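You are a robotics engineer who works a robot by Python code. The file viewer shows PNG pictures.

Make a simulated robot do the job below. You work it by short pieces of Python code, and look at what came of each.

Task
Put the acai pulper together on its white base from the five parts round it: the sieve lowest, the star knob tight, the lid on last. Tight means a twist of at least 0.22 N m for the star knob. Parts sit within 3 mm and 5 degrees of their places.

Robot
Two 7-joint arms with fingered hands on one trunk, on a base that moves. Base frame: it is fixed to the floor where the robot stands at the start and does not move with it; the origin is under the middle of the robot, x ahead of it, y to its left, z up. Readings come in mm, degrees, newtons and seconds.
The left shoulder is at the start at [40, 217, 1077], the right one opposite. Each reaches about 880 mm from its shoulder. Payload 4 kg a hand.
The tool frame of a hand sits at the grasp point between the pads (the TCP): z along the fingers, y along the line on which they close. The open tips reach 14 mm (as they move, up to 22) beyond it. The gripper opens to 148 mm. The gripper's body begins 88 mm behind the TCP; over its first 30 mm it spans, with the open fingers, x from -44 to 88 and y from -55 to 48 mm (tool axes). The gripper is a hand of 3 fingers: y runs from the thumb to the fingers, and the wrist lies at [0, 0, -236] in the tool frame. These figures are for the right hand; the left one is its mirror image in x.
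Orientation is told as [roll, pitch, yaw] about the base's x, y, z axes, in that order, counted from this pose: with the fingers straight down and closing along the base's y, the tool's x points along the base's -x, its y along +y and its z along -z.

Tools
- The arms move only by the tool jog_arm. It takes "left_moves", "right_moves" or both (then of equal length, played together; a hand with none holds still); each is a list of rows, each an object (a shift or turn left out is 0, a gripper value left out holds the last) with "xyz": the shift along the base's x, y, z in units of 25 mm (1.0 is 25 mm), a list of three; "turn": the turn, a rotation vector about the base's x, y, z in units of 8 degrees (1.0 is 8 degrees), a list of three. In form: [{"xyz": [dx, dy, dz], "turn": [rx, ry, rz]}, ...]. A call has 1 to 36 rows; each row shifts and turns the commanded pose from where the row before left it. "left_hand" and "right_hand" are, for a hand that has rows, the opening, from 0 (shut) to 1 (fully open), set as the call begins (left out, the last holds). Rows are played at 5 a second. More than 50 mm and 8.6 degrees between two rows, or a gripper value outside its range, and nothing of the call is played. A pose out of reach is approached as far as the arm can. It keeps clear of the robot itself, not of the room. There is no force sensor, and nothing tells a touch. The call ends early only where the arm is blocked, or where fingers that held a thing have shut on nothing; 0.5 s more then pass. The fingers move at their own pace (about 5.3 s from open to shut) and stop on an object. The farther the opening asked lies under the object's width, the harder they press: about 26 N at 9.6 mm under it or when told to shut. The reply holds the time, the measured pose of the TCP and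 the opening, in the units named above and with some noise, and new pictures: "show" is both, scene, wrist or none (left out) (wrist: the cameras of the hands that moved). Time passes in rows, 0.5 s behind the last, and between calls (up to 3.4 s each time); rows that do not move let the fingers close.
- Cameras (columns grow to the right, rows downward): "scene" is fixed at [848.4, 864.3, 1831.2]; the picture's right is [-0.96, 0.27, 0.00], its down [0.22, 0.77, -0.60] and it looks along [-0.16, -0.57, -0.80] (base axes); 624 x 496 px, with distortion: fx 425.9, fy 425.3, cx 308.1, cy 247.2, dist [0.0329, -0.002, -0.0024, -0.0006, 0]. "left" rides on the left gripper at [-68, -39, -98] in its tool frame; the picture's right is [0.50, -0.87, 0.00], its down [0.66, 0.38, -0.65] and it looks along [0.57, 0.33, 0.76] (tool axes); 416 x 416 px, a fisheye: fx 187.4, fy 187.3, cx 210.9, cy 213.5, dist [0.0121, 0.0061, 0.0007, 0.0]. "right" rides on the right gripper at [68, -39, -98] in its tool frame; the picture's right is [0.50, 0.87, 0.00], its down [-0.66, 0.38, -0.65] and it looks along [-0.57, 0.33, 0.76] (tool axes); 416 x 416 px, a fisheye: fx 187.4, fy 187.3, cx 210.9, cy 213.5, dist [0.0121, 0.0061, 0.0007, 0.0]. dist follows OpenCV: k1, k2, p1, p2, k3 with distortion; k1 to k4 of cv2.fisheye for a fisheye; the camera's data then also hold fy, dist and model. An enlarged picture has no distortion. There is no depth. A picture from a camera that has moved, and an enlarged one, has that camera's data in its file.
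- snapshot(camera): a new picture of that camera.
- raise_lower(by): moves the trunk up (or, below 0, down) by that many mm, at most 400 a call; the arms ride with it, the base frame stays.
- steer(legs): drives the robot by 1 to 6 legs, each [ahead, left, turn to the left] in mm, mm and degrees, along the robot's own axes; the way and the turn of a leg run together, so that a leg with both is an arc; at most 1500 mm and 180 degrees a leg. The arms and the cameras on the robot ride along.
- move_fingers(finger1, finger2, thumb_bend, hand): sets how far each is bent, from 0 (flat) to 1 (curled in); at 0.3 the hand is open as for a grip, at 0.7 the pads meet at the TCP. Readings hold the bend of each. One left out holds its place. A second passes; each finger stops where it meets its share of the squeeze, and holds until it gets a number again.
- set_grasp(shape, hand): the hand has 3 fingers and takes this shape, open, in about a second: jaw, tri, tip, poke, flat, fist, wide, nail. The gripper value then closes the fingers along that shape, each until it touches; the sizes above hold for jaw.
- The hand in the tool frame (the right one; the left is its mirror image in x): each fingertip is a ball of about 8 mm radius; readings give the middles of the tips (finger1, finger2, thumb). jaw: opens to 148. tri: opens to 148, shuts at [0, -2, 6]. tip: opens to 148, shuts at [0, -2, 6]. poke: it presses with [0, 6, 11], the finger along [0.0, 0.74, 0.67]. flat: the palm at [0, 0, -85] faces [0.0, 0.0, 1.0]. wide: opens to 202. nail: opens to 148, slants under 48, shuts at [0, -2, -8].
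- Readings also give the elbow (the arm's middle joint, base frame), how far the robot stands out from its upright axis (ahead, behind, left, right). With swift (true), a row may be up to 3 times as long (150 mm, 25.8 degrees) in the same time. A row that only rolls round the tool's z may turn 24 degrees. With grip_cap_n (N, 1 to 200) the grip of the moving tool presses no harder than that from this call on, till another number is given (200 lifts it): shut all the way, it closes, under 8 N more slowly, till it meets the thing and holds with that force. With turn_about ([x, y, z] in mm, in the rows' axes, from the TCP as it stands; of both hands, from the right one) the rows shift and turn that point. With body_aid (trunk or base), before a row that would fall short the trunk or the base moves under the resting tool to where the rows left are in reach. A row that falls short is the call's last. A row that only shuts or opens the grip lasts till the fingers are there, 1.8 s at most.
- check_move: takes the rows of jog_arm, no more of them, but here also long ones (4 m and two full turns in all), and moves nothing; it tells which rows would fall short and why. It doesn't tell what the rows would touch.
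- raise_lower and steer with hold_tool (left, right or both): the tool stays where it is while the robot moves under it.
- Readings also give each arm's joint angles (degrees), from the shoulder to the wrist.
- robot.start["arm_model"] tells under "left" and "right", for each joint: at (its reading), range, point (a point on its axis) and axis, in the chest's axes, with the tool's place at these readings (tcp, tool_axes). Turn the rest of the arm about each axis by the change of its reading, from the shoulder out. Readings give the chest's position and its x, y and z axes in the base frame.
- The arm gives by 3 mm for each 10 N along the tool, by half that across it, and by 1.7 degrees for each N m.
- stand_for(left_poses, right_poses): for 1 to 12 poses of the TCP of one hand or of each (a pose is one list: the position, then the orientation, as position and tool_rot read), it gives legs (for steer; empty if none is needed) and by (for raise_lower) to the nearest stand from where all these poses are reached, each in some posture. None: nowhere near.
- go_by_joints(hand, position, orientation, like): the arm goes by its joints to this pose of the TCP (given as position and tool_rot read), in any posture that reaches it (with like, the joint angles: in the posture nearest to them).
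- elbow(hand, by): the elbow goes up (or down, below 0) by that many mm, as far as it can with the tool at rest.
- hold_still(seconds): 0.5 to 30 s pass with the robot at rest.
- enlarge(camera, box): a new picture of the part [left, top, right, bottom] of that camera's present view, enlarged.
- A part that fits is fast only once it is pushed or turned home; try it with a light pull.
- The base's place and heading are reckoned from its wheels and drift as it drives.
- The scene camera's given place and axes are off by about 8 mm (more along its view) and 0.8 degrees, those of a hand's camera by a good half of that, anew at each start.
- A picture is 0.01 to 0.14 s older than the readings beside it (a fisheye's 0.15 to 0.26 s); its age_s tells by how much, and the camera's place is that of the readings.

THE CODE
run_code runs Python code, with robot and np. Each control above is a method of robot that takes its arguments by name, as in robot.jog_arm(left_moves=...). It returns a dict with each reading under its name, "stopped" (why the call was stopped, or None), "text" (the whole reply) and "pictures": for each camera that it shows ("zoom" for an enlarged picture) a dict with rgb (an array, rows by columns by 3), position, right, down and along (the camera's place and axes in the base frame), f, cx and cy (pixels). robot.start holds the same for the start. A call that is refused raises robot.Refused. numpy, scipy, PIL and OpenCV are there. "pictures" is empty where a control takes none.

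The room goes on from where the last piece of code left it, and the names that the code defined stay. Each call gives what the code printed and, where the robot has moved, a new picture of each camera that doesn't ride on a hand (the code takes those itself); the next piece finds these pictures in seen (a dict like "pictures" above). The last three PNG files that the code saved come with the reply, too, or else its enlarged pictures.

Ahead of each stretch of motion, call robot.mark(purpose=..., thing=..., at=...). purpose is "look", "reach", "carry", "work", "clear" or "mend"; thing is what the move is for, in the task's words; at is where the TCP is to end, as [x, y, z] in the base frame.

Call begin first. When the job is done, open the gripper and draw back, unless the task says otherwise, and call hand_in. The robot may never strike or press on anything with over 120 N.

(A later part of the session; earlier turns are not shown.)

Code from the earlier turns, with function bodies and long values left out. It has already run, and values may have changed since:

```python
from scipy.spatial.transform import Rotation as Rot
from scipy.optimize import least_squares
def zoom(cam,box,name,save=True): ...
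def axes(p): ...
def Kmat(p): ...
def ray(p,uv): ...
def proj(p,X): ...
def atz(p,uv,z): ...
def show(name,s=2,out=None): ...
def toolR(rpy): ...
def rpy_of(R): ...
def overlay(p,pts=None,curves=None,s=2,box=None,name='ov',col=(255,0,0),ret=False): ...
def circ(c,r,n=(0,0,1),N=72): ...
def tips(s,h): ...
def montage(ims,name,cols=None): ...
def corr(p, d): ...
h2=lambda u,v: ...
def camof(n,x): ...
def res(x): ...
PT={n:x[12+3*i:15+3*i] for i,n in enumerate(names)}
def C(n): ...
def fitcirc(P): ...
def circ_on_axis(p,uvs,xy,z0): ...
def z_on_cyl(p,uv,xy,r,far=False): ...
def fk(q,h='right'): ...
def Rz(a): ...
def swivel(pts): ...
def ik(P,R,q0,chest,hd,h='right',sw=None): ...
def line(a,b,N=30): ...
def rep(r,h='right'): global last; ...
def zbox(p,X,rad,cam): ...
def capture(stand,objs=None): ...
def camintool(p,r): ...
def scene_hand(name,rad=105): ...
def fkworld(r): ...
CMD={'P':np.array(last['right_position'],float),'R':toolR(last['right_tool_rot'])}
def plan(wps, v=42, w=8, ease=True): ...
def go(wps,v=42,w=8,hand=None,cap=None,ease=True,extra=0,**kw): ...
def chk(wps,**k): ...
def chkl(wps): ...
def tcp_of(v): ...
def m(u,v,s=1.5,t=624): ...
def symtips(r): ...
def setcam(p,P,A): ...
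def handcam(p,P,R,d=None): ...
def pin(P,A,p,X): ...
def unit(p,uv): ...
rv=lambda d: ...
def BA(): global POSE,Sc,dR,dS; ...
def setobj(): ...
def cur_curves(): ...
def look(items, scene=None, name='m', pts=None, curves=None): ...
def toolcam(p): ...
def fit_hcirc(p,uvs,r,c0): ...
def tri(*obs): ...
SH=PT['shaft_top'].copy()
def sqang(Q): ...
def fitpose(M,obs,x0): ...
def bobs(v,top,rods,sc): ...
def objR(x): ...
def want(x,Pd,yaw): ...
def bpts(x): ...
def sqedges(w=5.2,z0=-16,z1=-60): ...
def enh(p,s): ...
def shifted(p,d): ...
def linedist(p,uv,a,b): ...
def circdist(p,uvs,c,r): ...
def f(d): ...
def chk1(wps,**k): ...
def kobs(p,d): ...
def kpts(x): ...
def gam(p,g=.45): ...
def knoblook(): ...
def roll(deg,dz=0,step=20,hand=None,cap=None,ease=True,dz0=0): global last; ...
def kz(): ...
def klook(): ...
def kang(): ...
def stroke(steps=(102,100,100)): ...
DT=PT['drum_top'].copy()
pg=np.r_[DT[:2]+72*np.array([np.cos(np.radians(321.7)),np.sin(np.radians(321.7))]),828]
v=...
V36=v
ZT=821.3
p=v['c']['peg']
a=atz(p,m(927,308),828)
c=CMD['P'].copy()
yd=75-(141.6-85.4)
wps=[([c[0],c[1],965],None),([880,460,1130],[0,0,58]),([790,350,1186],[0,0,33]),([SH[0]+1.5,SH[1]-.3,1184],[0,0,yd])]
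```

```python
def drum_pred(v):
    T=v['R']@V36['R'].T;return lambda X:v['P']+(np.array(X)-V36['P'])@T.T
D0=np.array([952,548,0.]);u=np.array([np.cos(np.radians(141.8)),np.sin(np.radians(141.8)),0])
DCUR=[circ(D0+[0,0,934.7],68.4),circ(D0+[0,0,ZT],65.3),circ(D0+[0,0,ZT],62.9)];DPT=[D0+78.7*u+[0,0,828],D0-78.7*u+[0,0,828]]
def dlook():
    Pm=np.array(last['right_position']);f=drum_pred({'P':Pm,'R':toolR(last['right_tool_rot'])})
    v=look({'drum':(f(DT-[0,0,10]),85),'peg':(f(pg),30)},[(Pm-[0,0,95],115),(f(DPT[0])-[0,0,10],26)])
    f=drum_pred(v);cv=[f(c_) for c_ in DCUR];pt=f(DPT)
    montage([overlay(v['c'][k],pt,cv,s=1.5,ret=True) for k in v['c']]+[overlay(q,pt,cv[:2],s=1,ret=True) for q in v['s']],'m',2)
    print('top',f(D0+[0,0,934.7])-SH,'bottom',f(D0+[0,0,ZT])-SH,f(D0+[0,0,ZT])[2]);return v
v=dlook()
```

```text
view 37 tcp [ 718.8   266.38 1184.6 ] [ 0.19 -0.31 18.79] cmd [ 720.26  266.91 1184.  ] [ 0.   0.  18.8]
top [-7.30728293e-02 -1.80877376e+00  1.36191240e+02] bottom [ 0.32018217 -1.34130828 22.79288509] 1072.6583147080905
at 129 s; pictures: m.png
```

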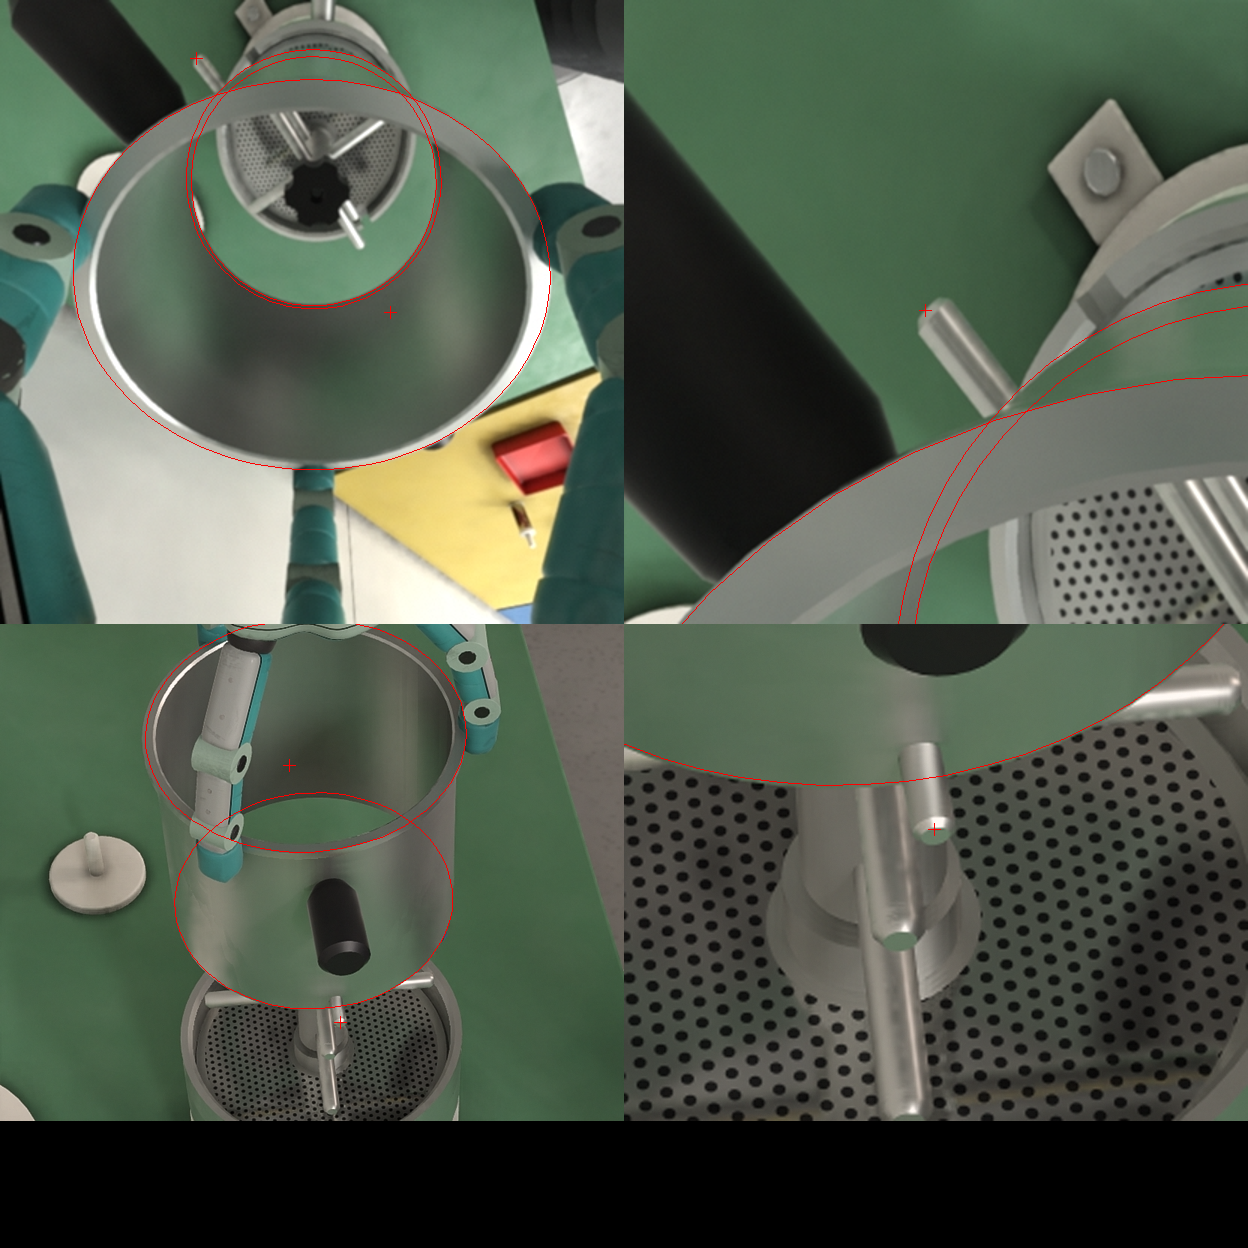

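```python
V37=v
CMD['R']=rv([0.24,-0.2,0])@CMD['R']
c=CMD['P']+[0.1,1.5,0]
r=go([([c[0],c[1],1170],None),([c[0],c[1],1079.5],None)],v=14)
```

```text
t 131.7 stopped None | P [719.0, 269.0, 1079.4] rot [-0.1, 0.1, 18.8] open 134.9
   q [85.3, 80.9, -72.2, 135.0, -124.7, 124.4, 115.1] elbow [670.2, -5.3, 1266.7] tips [[62.5, 35.3, 7.6], [-63.0, 36.0, 7.1], [0.3, -74.0, 6.6]] [0.35, 0.35, 0.34] base [253.2, 410.4, 32.8] [261.2, 412.0, 1262.2]
   rows 9 meas-cmd [-1.4  0.6 -0.1] [-0.13  0.06  0.  ]
at 132 s; pictures: scene
```

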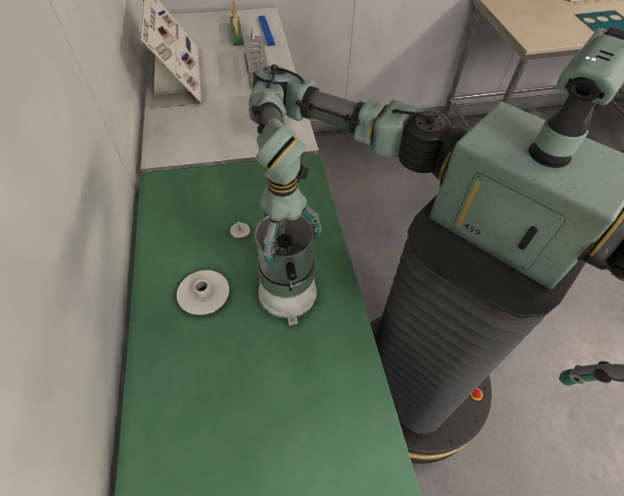

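```python
v=dlook()
us=np.array([np.cos(np.radians(85.4)),np.sin(np.radians(85.4)),0]);ws=np.array([-us[1],us[0],0]);RC=np.r_[SH[:2],964.1]
SL=[RC+a*71.9*us+b*4*ws for a in(1,-1) for b in(1,-1)]
montage([overlay(v['c']['peg'],SL,[circ(RC,72)],s=1.5,ret=True),overlay(v['s'][1],SL,[circ(RC,72)],s=1,ret=True)],'m2')
```

```text
view 38 tcp [ 718.29  268.55 1080.19] [-0.16  0.09 18.83] cmd [ 720.36  268.41 1079.5 ] [ 0.   0.  18.8]
top [-0.56792785  0.37713596 31.79009568] bottom [-7.13002772e-01 -7.01376784e-02 -8.16089294e+01] 968.2565001774462
at 132 s; pictures: m.png, m2.png
```

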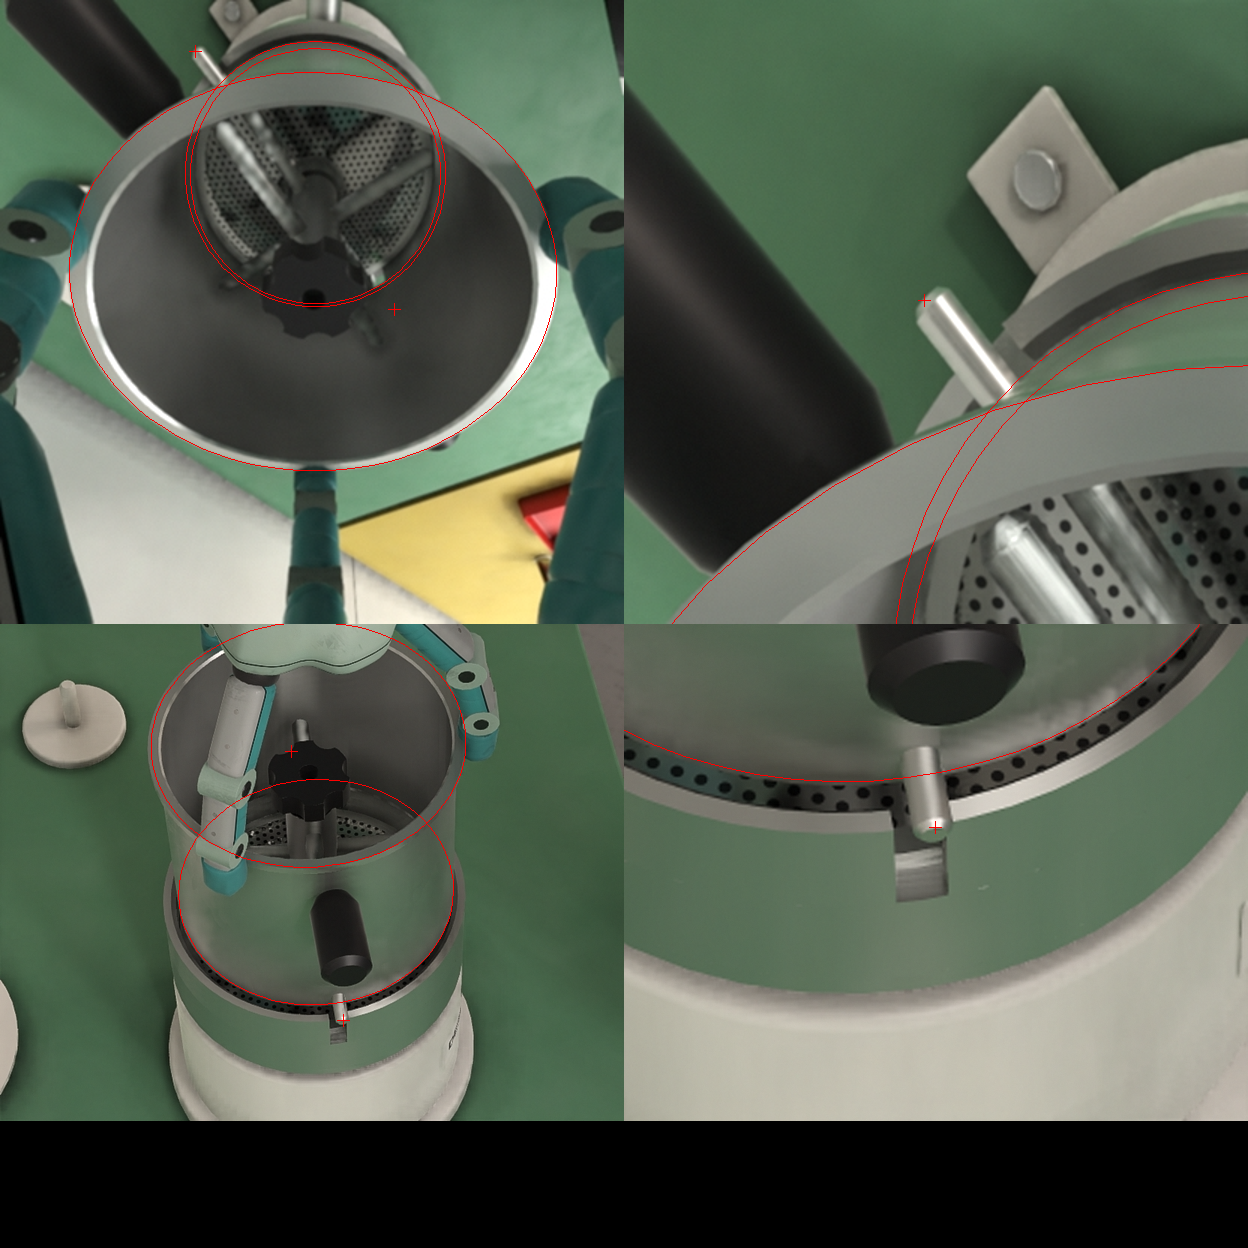

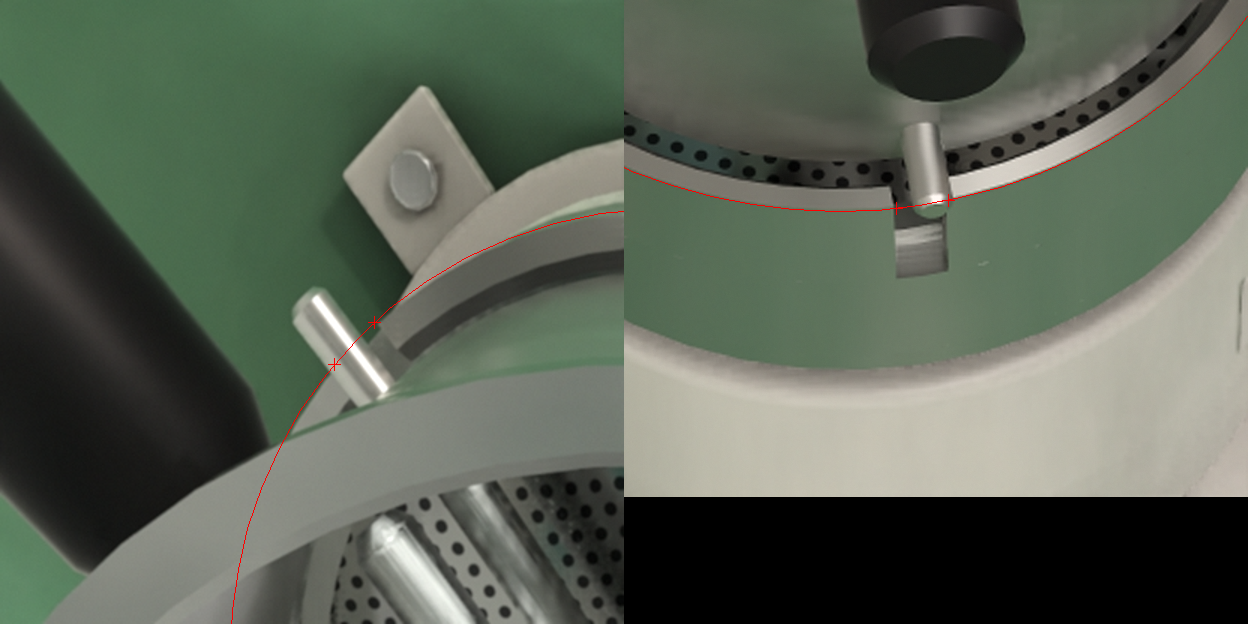

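```python
V38=v
uw=lambda X:np.c_[(np.atleast_2d(X)-RC)@us,(np.atleast_2d(X)-RC)@ws].round(2).tolist()
q=v['s'][1];print('slot B',uw(atz(q,[(893-624,208),(949-624,200)],964.1)),'peg B',uw(atz(q,[(921-624,132),(933-624,206)],975)))
p=v['c']['peg'];print('slot A edge',uw(atz(p,[m(379,324),m(402,352)],964.1)),'peg A',uw(atz(p,[m(308,301),m(372,392)],975)))
print('rim',circdist(p,[m(450,270),m(560,225),m(620,215),m(300,415)],RC,72),'drum foot',circdist(p,[m(1100,325),m(1180,285),m(1240,273)],np.r_[RC[:2],968.2],65.3))
```

```text
slot B [[71.84, -4.39], [71.92, 4.09]] peg B [[66.16, 1.0], [79.22, 0.7]]
slot A edge [[-71.28, 4.39], [-67.08, 4.67]] peg A [[-78.08, 1.06], [-66.07, 0.52]]
rim [-0.39533686 -0.36901269 -0.41395979 -0.31268258] drum foot [-0.27529816  0.4950167   0.51781954]
at 132 s; pictures: none, as the robot has not moved
```

```python
c=CMD['P']+[0.7,0.2,0];E=CMD['E']+[0,0,-.3]
r=go([([c[0],c[1],1077.5],E),([c[0],c[1],1066],None)],v=3,ease=False)
if r['right_position'][2]-1066<2.2 and not r['stopped']:
    r=go([([c[0],c[1],1056],None)],v=3,ease=False)
```

```text
t 133.1 stopped None | P [718.3, 267.2, 1066.7] rot [-0.2, 0.3, 18.1] open 134.9
   q [83.1, 81.1, -72.8, 135.0, -125.3, 121.6, 116.8] elbow [671.9, -5.7, 1262.6] tips [[62.5, 35.3, 7.6], [-63.0, 36.0, 7.1], [0.3, -74.0, 6.6]] [0.35, 0.35, 0.34] base [253.2, 410.4, 32.8] [261.3, 411.9, 1262.2]
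   rows 5 meas-cmd [-2.8 -1.4  0.7] [-0.28  0.22 -0.4 ]
t 134.2 stopped None | P [718.5, 268.0, 1058.0] rot [-0.2, -0.1, 18.3] open 134.9
   q [81.8, 81.4, -73.2, 135.4, -125.8, 119.8, 117.9] elbow [666.3, -4.0, 1260.6] tips [[62.5, 35.3, 7.6], [-63.0, 36.0, 7.1], [0.3, -74.0, 6.6]] [0.35, 0.35, 0.34] base [253.2, 410.3, 32.8] [259.6, 410.7, 1262.8]
   rows 4 meas-cmd [-2.6 -0.6  2. ] [-0.16 -0.16 -0.2 ]
at 134 s; pictures: scene
```

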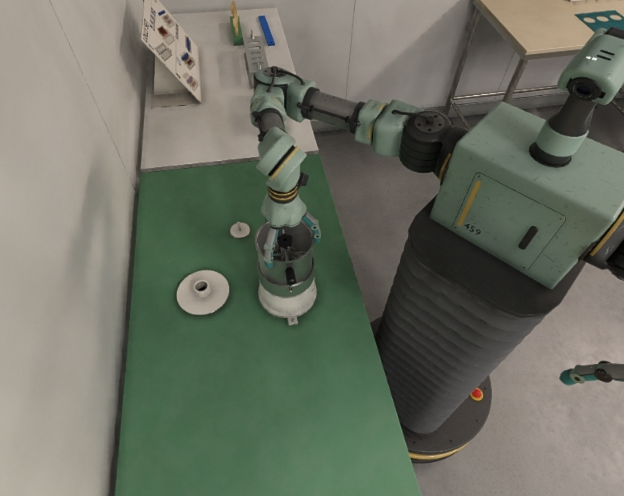

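```python
v=dlook()
```

```text
view 39 tcp [ 718.36  268.23 1059.31] [-0.14 -0.1  18.3 ] cmd [ 721.06  268.61 1056.  ] [ 0.   0.  18.5]
top [-0.51213674  0.05919917 10.91056807] bottom [  -0.31700649   -0.21730644 -102.48892694] 947.3765026774545
at 134 s; pictures: m.png
```

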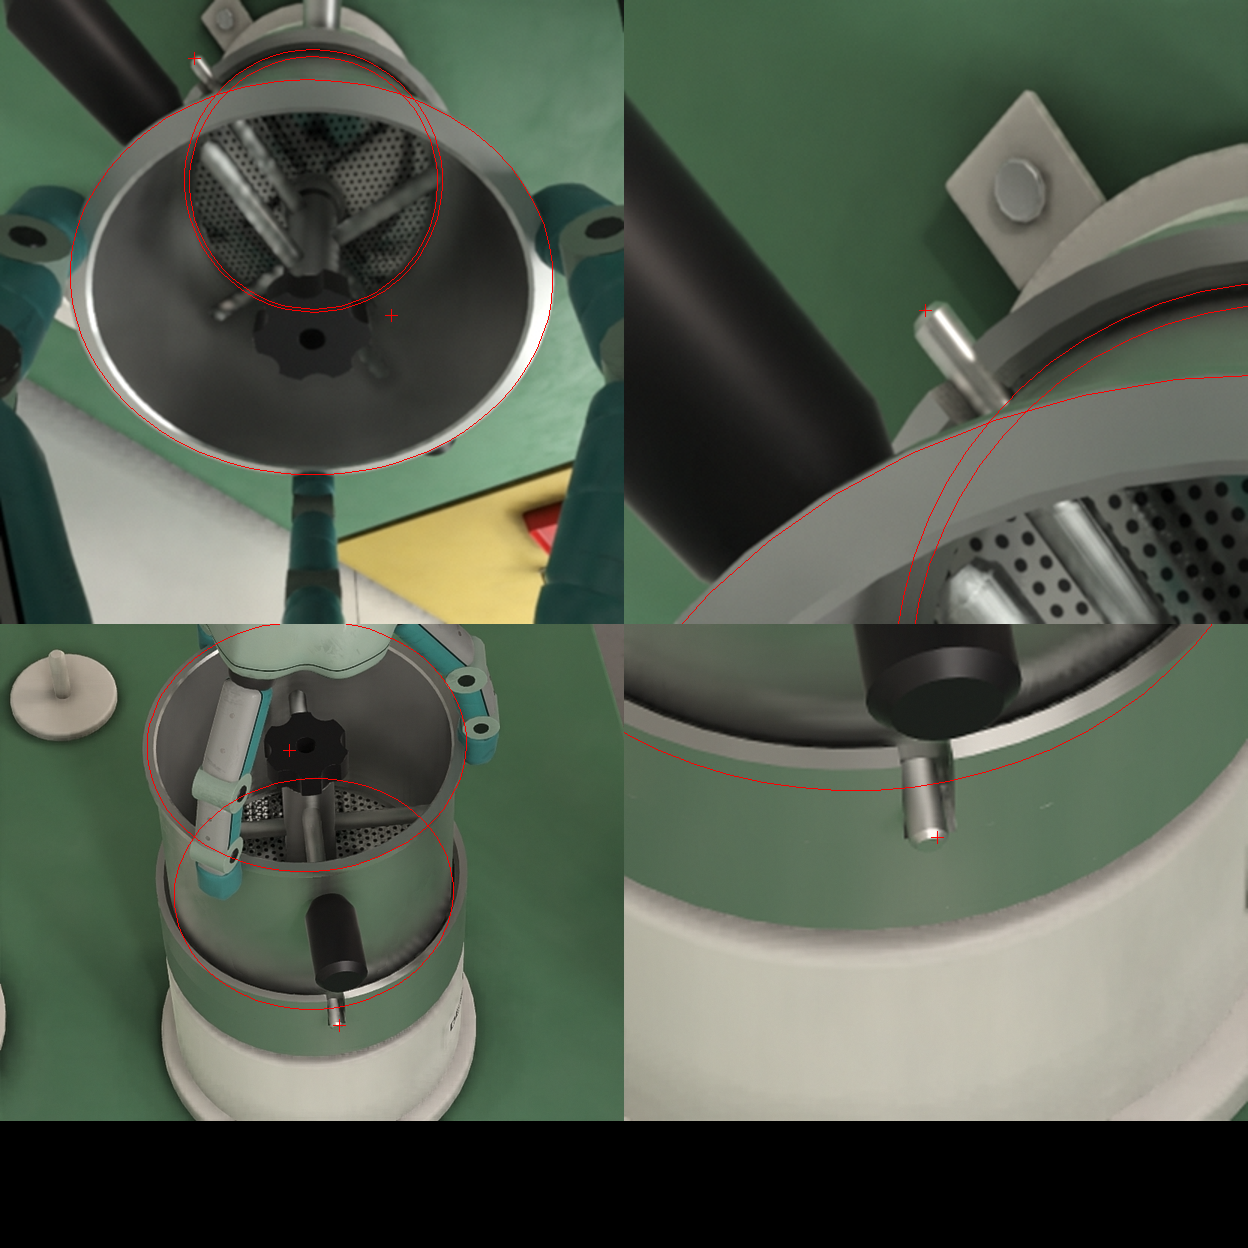

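```python
V39=v;LT=PT['lid_top'].copy();c=CMD['P'].copy()
robot.mark(purpose='clear',thing='drum',at=[float(c[0]),float(c[1]),1092])
rows,P,R,E=plan([([c[0]-1,c[1],1092],None)],v=14)
r=rep(robot.jog_arm(right_moves=[{}]+rows,right_hand=1.0));CMD.update(P=P,R=R,E=E)
wps=[([800,250,1100],None),([900,222,1070],None),([LT[0]+1.3,LT[1],985],None),([LT[0]+1.3,LT[1],900],None)]
print(chk1(wps+[([LT[0],LT[1],858],None)],v=30))
robot.mark(purpose='reach',thing='lid',at=[float(LT[0]),float(LT[1]),859])
r=go(wps,v=27,hand=56/148)
```

```text
t 137.0 stopped None | P [718.4, 268.5, 1092.2] rot [-0.2, 0.3, 18.3] open 148.1
   q [86.4, 80.4, -70.6, 134.2, -124.7, 127.5, 113.8] elbow [676.2, 0.4, 1266.8] tips [[71.6, 40.8, 6.0], [-70.0, 41.6, 6.2], [0.3, -81.7, 6.1]] [0.29, 0.3, 0.3] base [253.2, 410.3, 32.8] [259.7, 411.2, 1262.8]
every row is in reach
t 140.6 stopped None | P [942.3, 213.9, 897.9] rot [-0.2, 0.3, 18.3] open 56.1
   q [65.1, 67.1, -76.9, 75.1, -124.7, 93.2, 84.1] elbow [712.4, 59.9, 1198.3] tips [[32.0, 17.5, 6.0], [-31.1, 18.5, 5.7], [0.0, -35.7, 5.8]] [0.55, 0.55, 0.55] base [253.2, 410.4, 32.8] [260.5, 410.8, 1262.4]
   rows 15 meas-cmd [-0.8  0.1 -2.1] [-0.28  0.22 -0.2 ]
at 141 s; pictures: scene
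```

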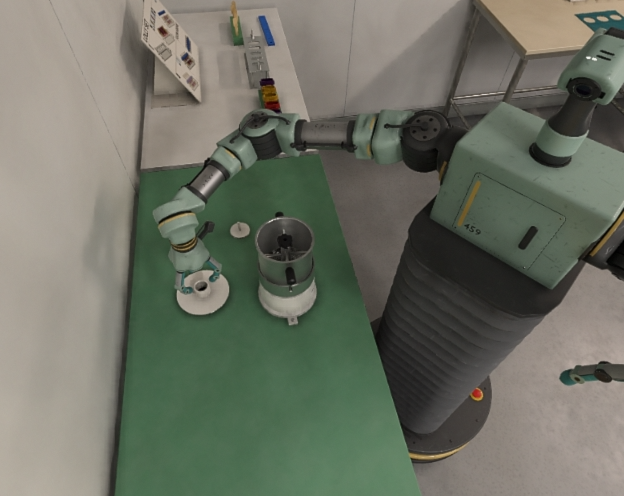

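```python
v=look({'neck':(LT,28),'lid':(LT-[0,0,25],78)},[(LT,85),(np.r_[SH[:2],1020],105)],pts=[LT],curves=[circ(LT,20),circ(np.r_[LT[:2],833.1],70),circ(np.r_[SH[:2],1060],68.4)])
```

```text
view 40 tcp [942.06 213.3  898.72] [-0.19  0.27 18.34] cmd [943.1  213.77 900.  ] [ 0.   0.  18.5]
at 141 s; pictures: m.png
```

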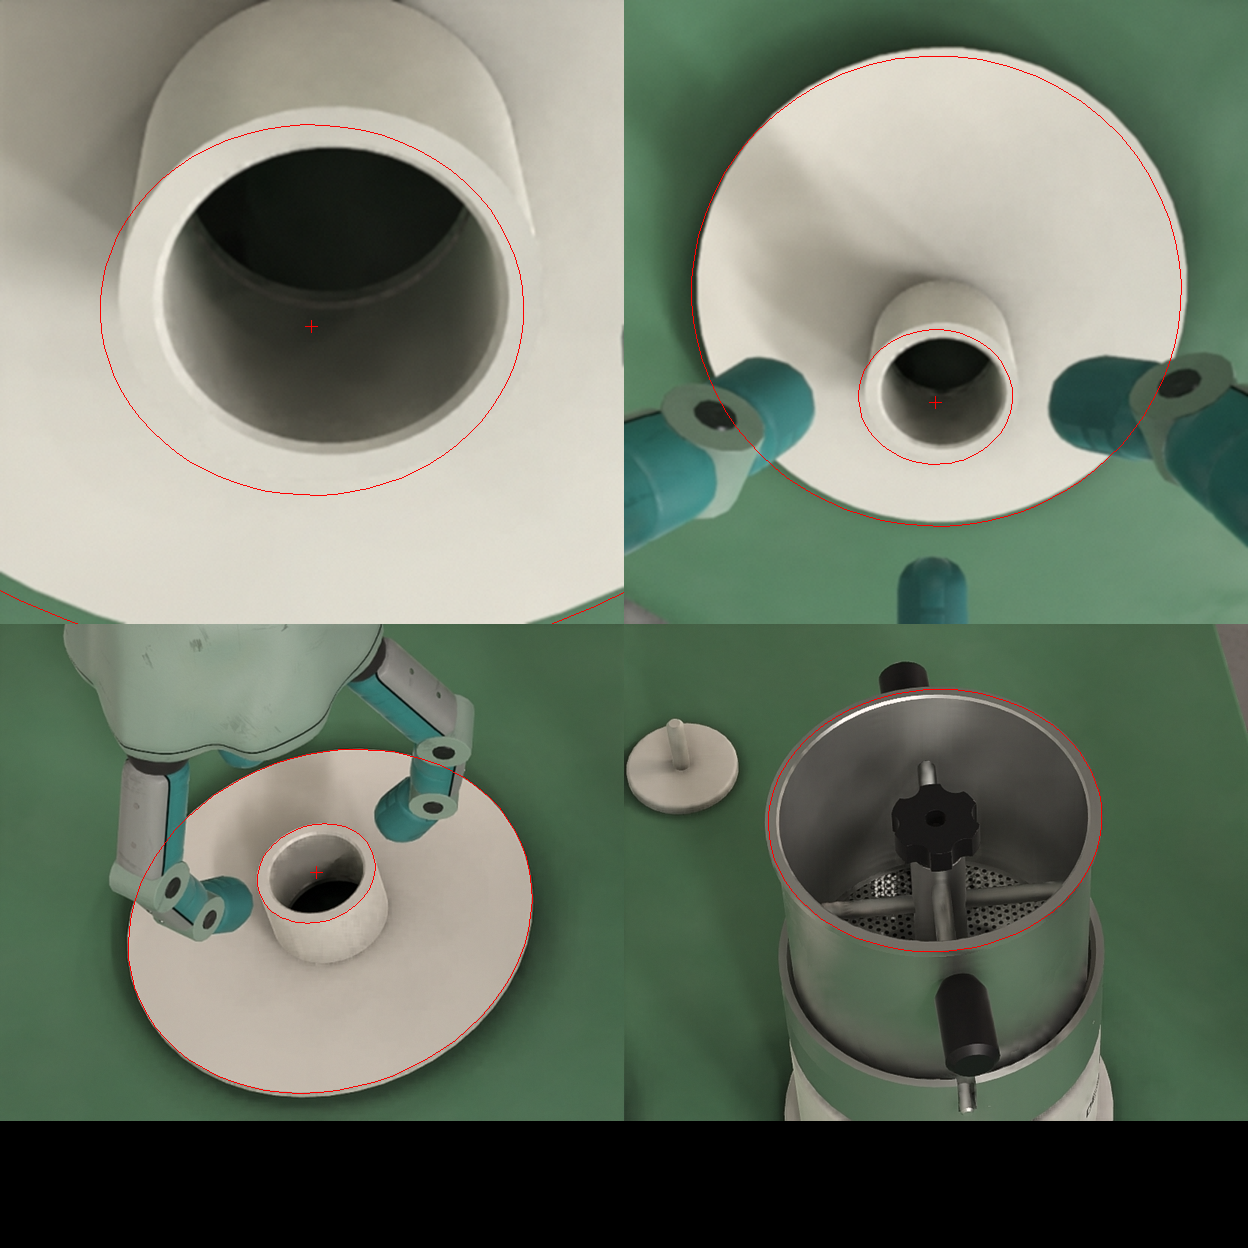

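```python
V40=v
a=fit_hcirc(v['c']['lid'],[m(696,288),m(942,47),m(1187,282),m(940,521)],70,np.r_[LT[:2],833]);b=atz(v['c']['neck'],m(331,310),861);print(a,b,b-v['P'])
print('drum rim',fit_hcirc(v['s'][1],[(765-624,822-624),(935-624,686-624),(1102-624,815-624),(930-624,952-624)],69.2,np.r_[SH[:2],1060]),fitcirc(atz(v['s'][1],[(765-624,822-624),(935-624,686-624),(1102-624,815-624),(930-624,952-624)],1060.5)))
d=(b-v['P'])*.85
CMD['R']=rv([-0.2,0.2,0])@CMD['R']
c=CMD['P']+[d[0],d[1],0]
r=go([([c[0],c[1],858],None)],v=15)
r=rep(robot.jog_arm(right_moves=[{}],right_hand=24/148))
```

```text
(array([939.65, 213.69, 832.21]), np.float64(0.09)) [939.30663214 213.75184465 861.        ] [ -2.74934785   0.44696848 -37.72415901]
drum rim (array([ 719.18,  267.03, 1060.72]), np.float64(0.14)) (array([719.1, 266.9]), 69.22)
t 141.9 stopped None | P [938.8, 213.9, 858.1] rot [0.3, -0.1, 18.2] open 56.1
   q [59.6, 65.4, -75.9, 72.5, -122.9, 86.7, 85.8] elbow [710.7, 67.5, 1179.9] tips [[32.0, 17.5, 6.0], [-31.1, 18.5, 5.7], [0.0, -35.7, 5.8]] [0.55, 0.55, 0.55] base [253.2, 410.4, 32.8] [260.6, 410.8, 1262.4]
   rows 4 meas-cmd [-2.  -0.2  0.1] [ 0.32 -0.   -0.3 ]
t 143.8 stopped None | P [940.0, 213.7, 858.5] rot [0.3, -0.1, 18.2] open 37.8
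   q [59.7, 65.4, -75.9, 72.5, -122.9, 86.9, 85.8] elbow [710.7, 67.5, 1179.9] tips [[21.2, 11.9, 5.4], [-21.9, 12.5, 5.0], [0.1, -23.6, 4.9]] [0.62, 0.61, 0.6] base [253.2, 410.4, 32.8] [260.8, 410.8, 1262.4]
at 144 s; pictures: scene
```

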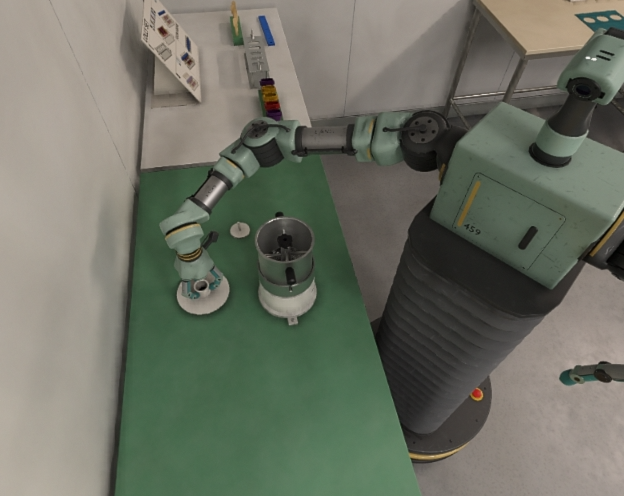

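```python
v=look({'neck':(LT,28),'lid':(LT-[0,0,25],78)},[(LT,85)],pts=[LT],curves=[circ(LT,20),circ(np.r_[LT[:2],833.1],70)])
```

```text
view 41 tcp [939.65 213.95 858.69] [ 0.32 -0.05 18.21] cmd [940.76 214.15 858.  ] [ 0.   0.  18.5]
at 144 s; pictures: m.png
```

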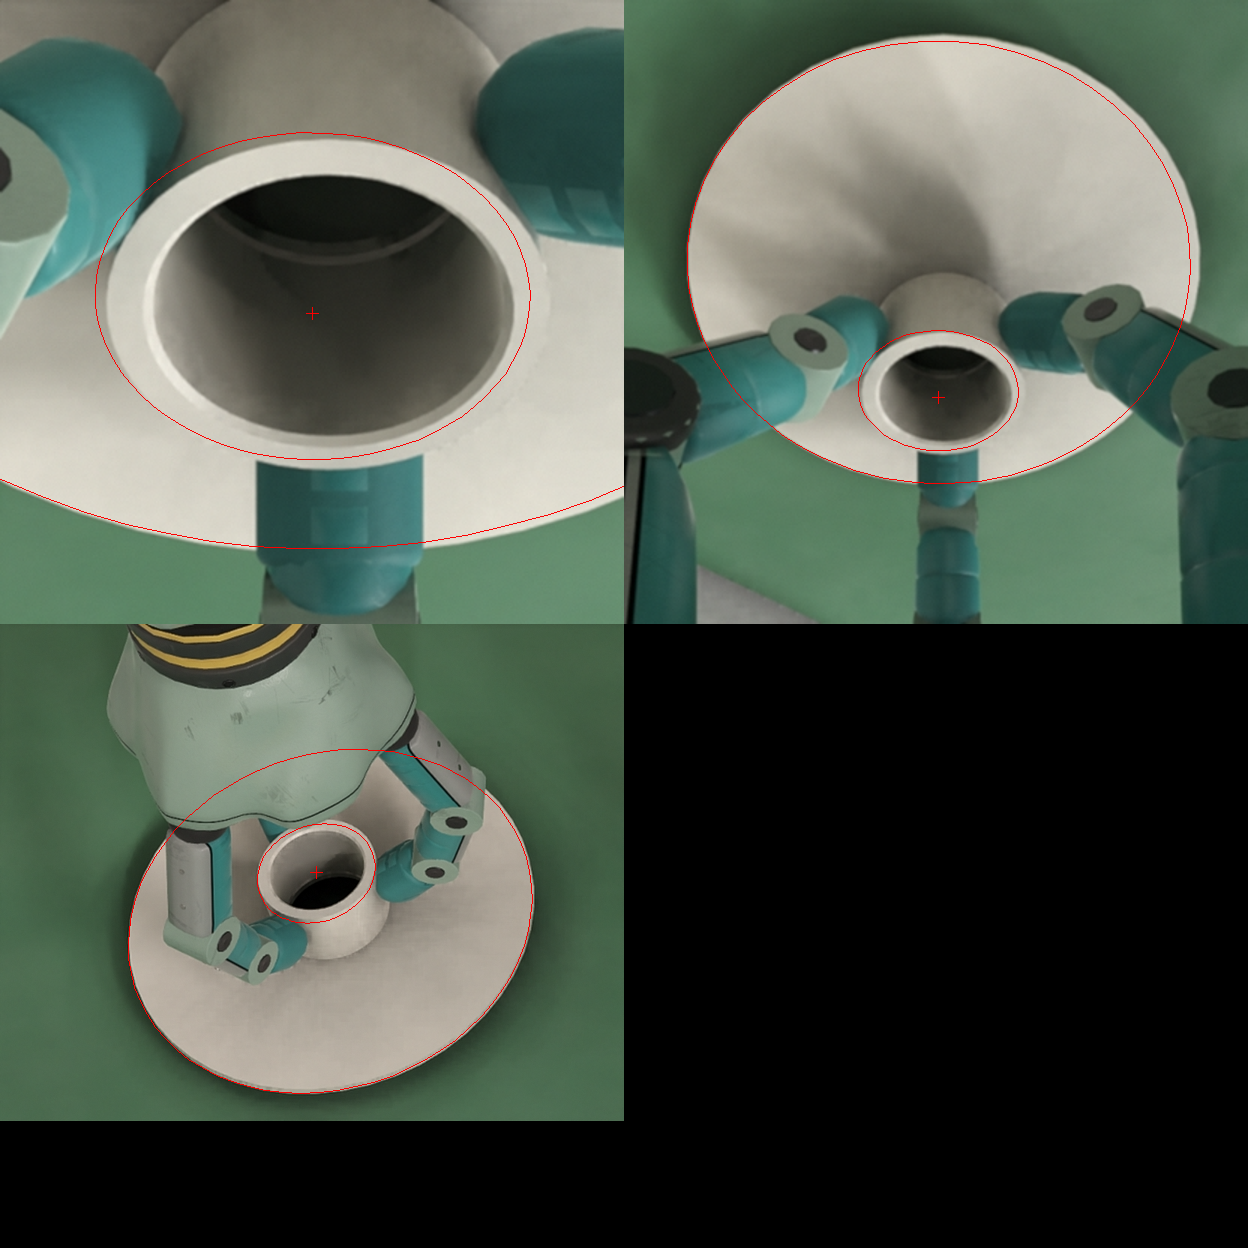

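```python
V41=v;c=CMD['P'].copy();DC=np.array([719.15,267.0,1060.6])
wps=[([c[0],c[1],890],None),([928,217,1055],None),([855,235,1120],None),([DC[0]+1.8,DC[1]+.3,1107],None)]
print(chk1(wps+[([DC[0],DC[1],1085],None)],v=33))
robot.mark(purpose='carry',thing='lid',at=[719,267,1089])
r=go(wps,v=33)
```

```text
every row is in reach
t 147.2 stopped None | P [718.9, 266.2, 1107.8] rot [0.1, -0.2, 18.3] open 37.9
   q [87.6, 80.5, -68.3, 133.5, -124.5, 130.8, 111.5] elbow [674.2, -2.0, 1266.6] tips [[19.5, 11.9, 3.9], [-21.5, 11.9, 5.1], [0.1, -23.6, 4.9]] [0.62, 0.61, 0.6] base [253.2, 410.4, 32.8] [260.0, 411.6, 1263.5]
   rows 15 meas-cmd [-2.  -1.1  0.8] [ 0.16 -0.16 -0.2 ]
at 147 s; pictures: scene
```

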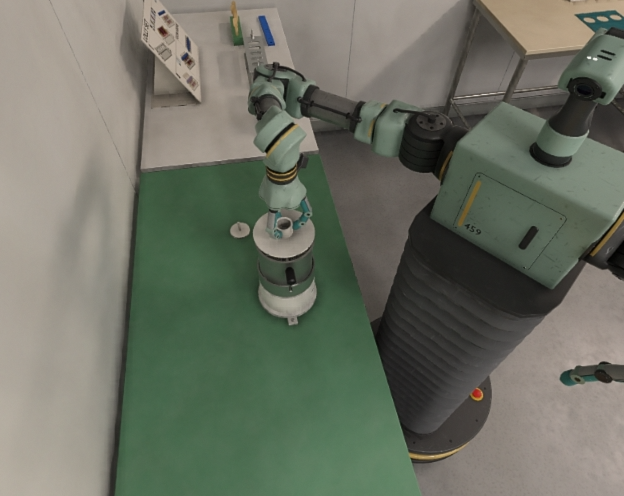

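```python
h=np.r_[DC[:2],last['right_position'][2]+3.5]
v=look({'neck':(h,28),'lid':(h-[0,0,45],100)},[(h-[0,0,35],82),(h,28)])
```

```text
view 42 tcp [ 718.59  266.19 1108.27] [ 0.11 -0.14 18.28] cmd [ 720.95  267.3  1107.  ] [ 0.   0.  18.5]
at 147 s; pictures: m.png
```

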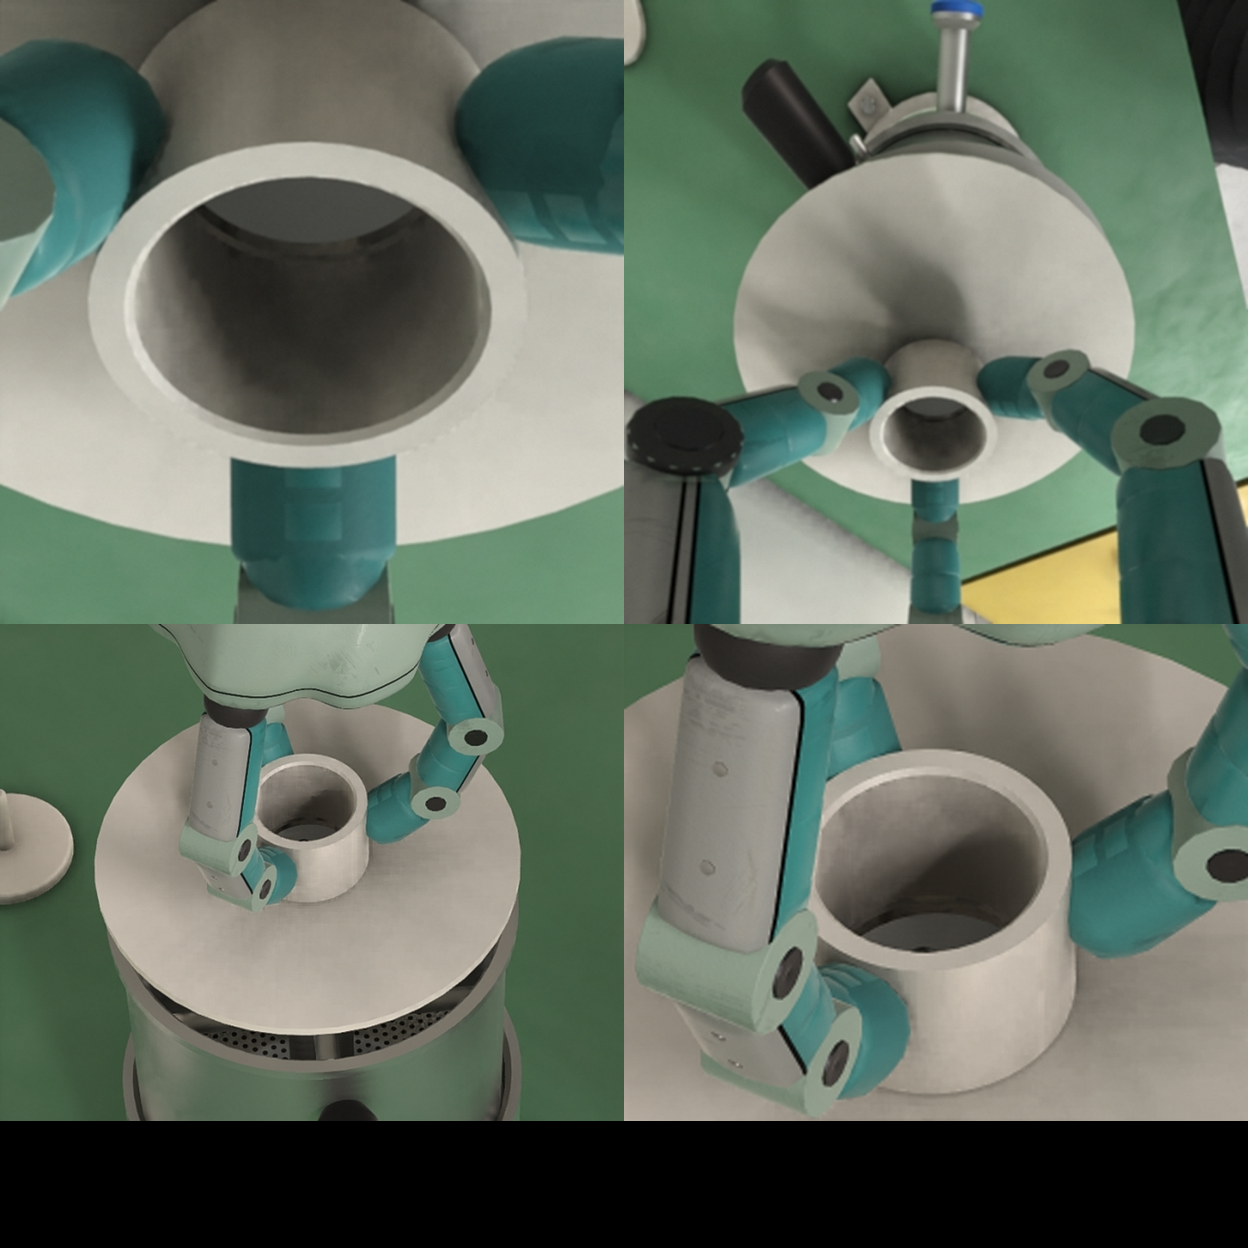

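```python
V42=v
def fitcircs(obs,x0):
    def f(x):
        nn=Rot.from_euler('xyz',[x[3],x[4],0],degrees=True).as_matrix()[:,2];r=[]
        for p,hh,rr,uvs,sg in obs:
            c=x[:3]+hh*nn;d=np.atleast_2d(ray(p,uvs));t=((c-p['position'])@nn)/(d@nn);X=p['position']+d*t[:,None];r.append((np.linalg.norm(X-c,axis=1)-rr)/sg)
        return np.concatenate(r)
    s=least_squares(f,x0);return s.x.round(2),s.fun.round(1)
def ms(l): return [m(*u) for u in l]
def ss(l): return [(u%624,w%624) for u,w in l]
# reference: lid at rest on the table
print('rest',fitcircs([(V40['c']['lid'],0,70,ms([(696,288),(942,47),(1187,282),(940,521)]),.3),(V40['c']['neck'],28,20,ms([(118,295),(331,106),(543,290),(180,160),(480,158)]),.15)],np.r_[LT[:2],833,0,0]))
p=v['c']['lid']
def f(d):
    q=shifted(p,d);return np.r_[circdist(q,ms([(935,111),(880,125),(1000,128)]),RC,72)/.5,np.cross(PT['bolt']-q['position'],ray(q,m(868,105)))/1.2,d/.7]
s=least_squares(f,np.zeros(3));print(s.x.round(2),s.fun.round(1))
oh=[(shifted(v['c']['lid'],s.x),0,70,ms([(734,330),(935,153),(1134,330),(890,498),(980,499),(800,200),(1070,203)]),.4),(shifted(v['c']['neck'],s.x),28,20,ms([(88,305),(310,142),(528,305),(310,468)]),.15)]
os_=[(v['s'][0],0,70,ss([(95,868),(521,855),(300,1029),(400,705),(160,742)]),.3),(v['s'][1],28,20,ss([(935,749),(1073,860),(925,969)]),.2)]
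x0=np.r_[DC[:2],1083,0,0]
print('hand',fitcircs(oh,x0));print('scene',fitcircs(os_,x0));xl,e=fitcircs(oh+os_,x0);print('both',xl,e)
```

```text
rest (array([ 9.3958e+02,  2.1376e+02,  8.3231e+02, -2.4000e-01, -1.0000e-01]), array([ 0.1, -0.3,  0. , -0. , -0.2, -0.4,  0.1,  0.5,  0.2]))
[2.62 1.95 0.15] [ 0.6  1.9  0.8  1.4  2.3 -0.   3.7  2.8  0.2]
hand (array([ 7.21790e+02,  2.68250e+02,  1.08506e+03, -6.60000e-01,
        7.40000e-01]), array([-0.3,  0.4, -1.2, -2. , -0.6, -0.8, -1.2,  0.5,  2. ,  0.7,  2.3]))
scene (array([ 7.19190e+02,  2.64500e+02,  1.08448e+03, -1.50000e+00,
        6.80000e-01]), array([ 0.7,  0.1,  0. ,  1.3,  0.4, -3. ,  0.3, -2. ]))
both [ 7.20300e+02  2.66920e+02  1.08708e+03 -1.00000e+00  1.14000e+00] [-3.4 -4.  -5.4 -1.3 -0.5 -4.9 -5.7 -1.3  0.4 -3.3  0.  -2.1  1.2 -1.5
  3.1  1.1 -1.5  4.4 -3. ]
at 147 s; pictures: none, as the robot has not moved
```

```python
az=np.radians(240);X=RC+75*np.array([np.cos(az),np.sin(az),0])
v2=look({'rim':(X,42)},[(DC+[68,-8,12],26),(DC+[-66,18,12],26),(DC+[15,67,10],26)],pts=[PT['bolt']]+SL,curves=[circ(RC,72),circ(DC,69.2),circ(DC+[0,0,24],70)])
```

```text
view 43 tcp [ 718.59  266.19 1108.27] [ 0.11 -0.14 18.28] cmd [ 720.95  267.3  1107.  ] [ 0.   0.  18.5]
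at 147 s; pictures: m.png
```

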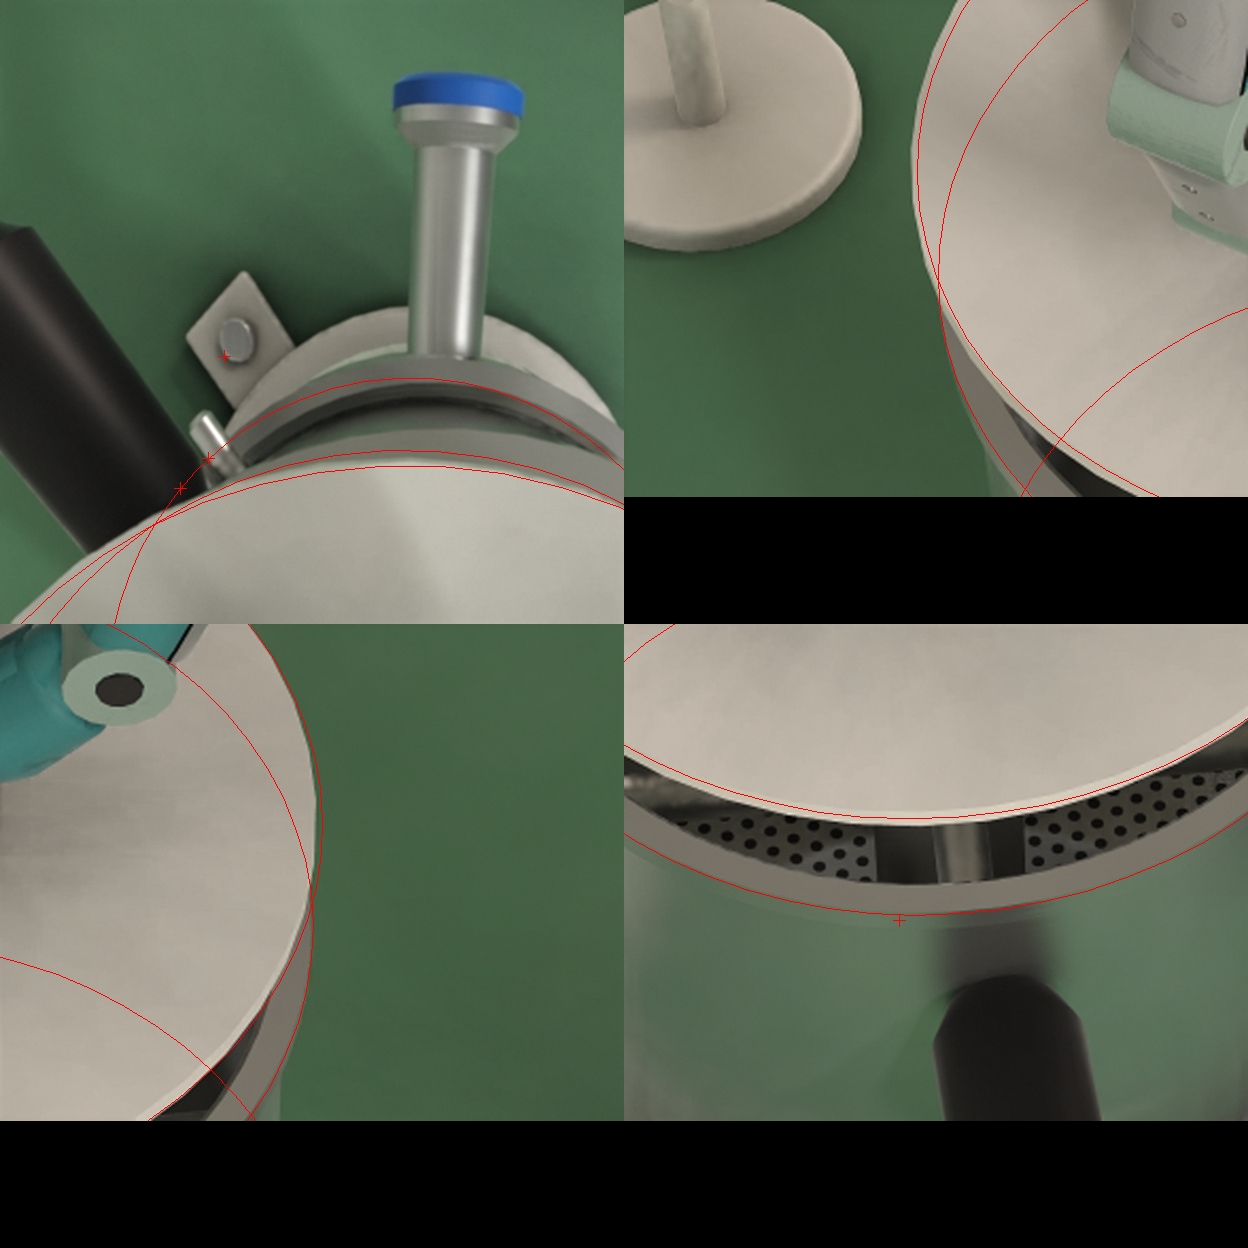

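```python
xl=np.array([DC[0]+1.0,DC[1]+.2,1085.9,-1.2,.85,0])
P,E=want(xl,[DC[0],DC[1],1074.4],0);print(P,E)
r=go([(P,E)],v=5,w=1)
```

```text
[ 719.63689865  266.65789309 1095.50701051] [ 0.8684848  -1.18669135 18.48210395]
t 148.4 stopped None | P [718.1, 266.9, 1096.1] rot [0.9, -1.1, 18.3] open 37.9
   q [85.2, 81.8, -68.1, 135.0, -123.8, 126.4, 113.9] elbow [668.3, -8.3, 1269.3] tips [[19.5, 11.9, 3.9], [-21.5, 11.9, 5.1], [0.1, -23.6, 4.9]] [0.62, 0.61, 0.6] base [253.2, 410.4, 32.8] [260.1, 411.4, 1263.5]
   rows 4 meas-cmd [-1.5  0.2  0.6] [ 0.    0.09 -0.18]
at 148 s; pictures: scene
```

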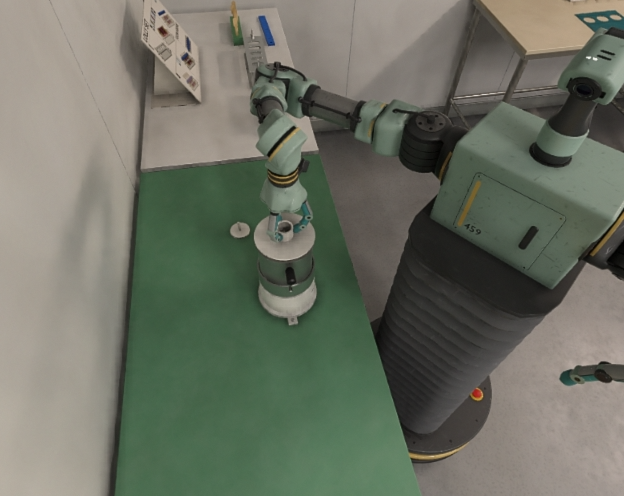

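```python
def lidlook(dz): return look({'rim':(X+[0,0,40],48)},[(DC+[0,0,10],76),(DC+[68,-8,dz/2],30),(DC+[-66,18,dz/2],30)],pts=[PT['bolt']],curves=[circ(RC,72),circ(DC,69.2),circ(DC+[0,0,dz],70)])
v2=lidlook(13.8)
```

```text
view 44 tcp [ 717.77  266.85 1096.72] [ 0.93 -1.09 18.28] cmd [ 719.64  266.66 1095.51] [ 0.8684848  -1.18669135 18.48210395]
at 148 s; pictures: m.png
```

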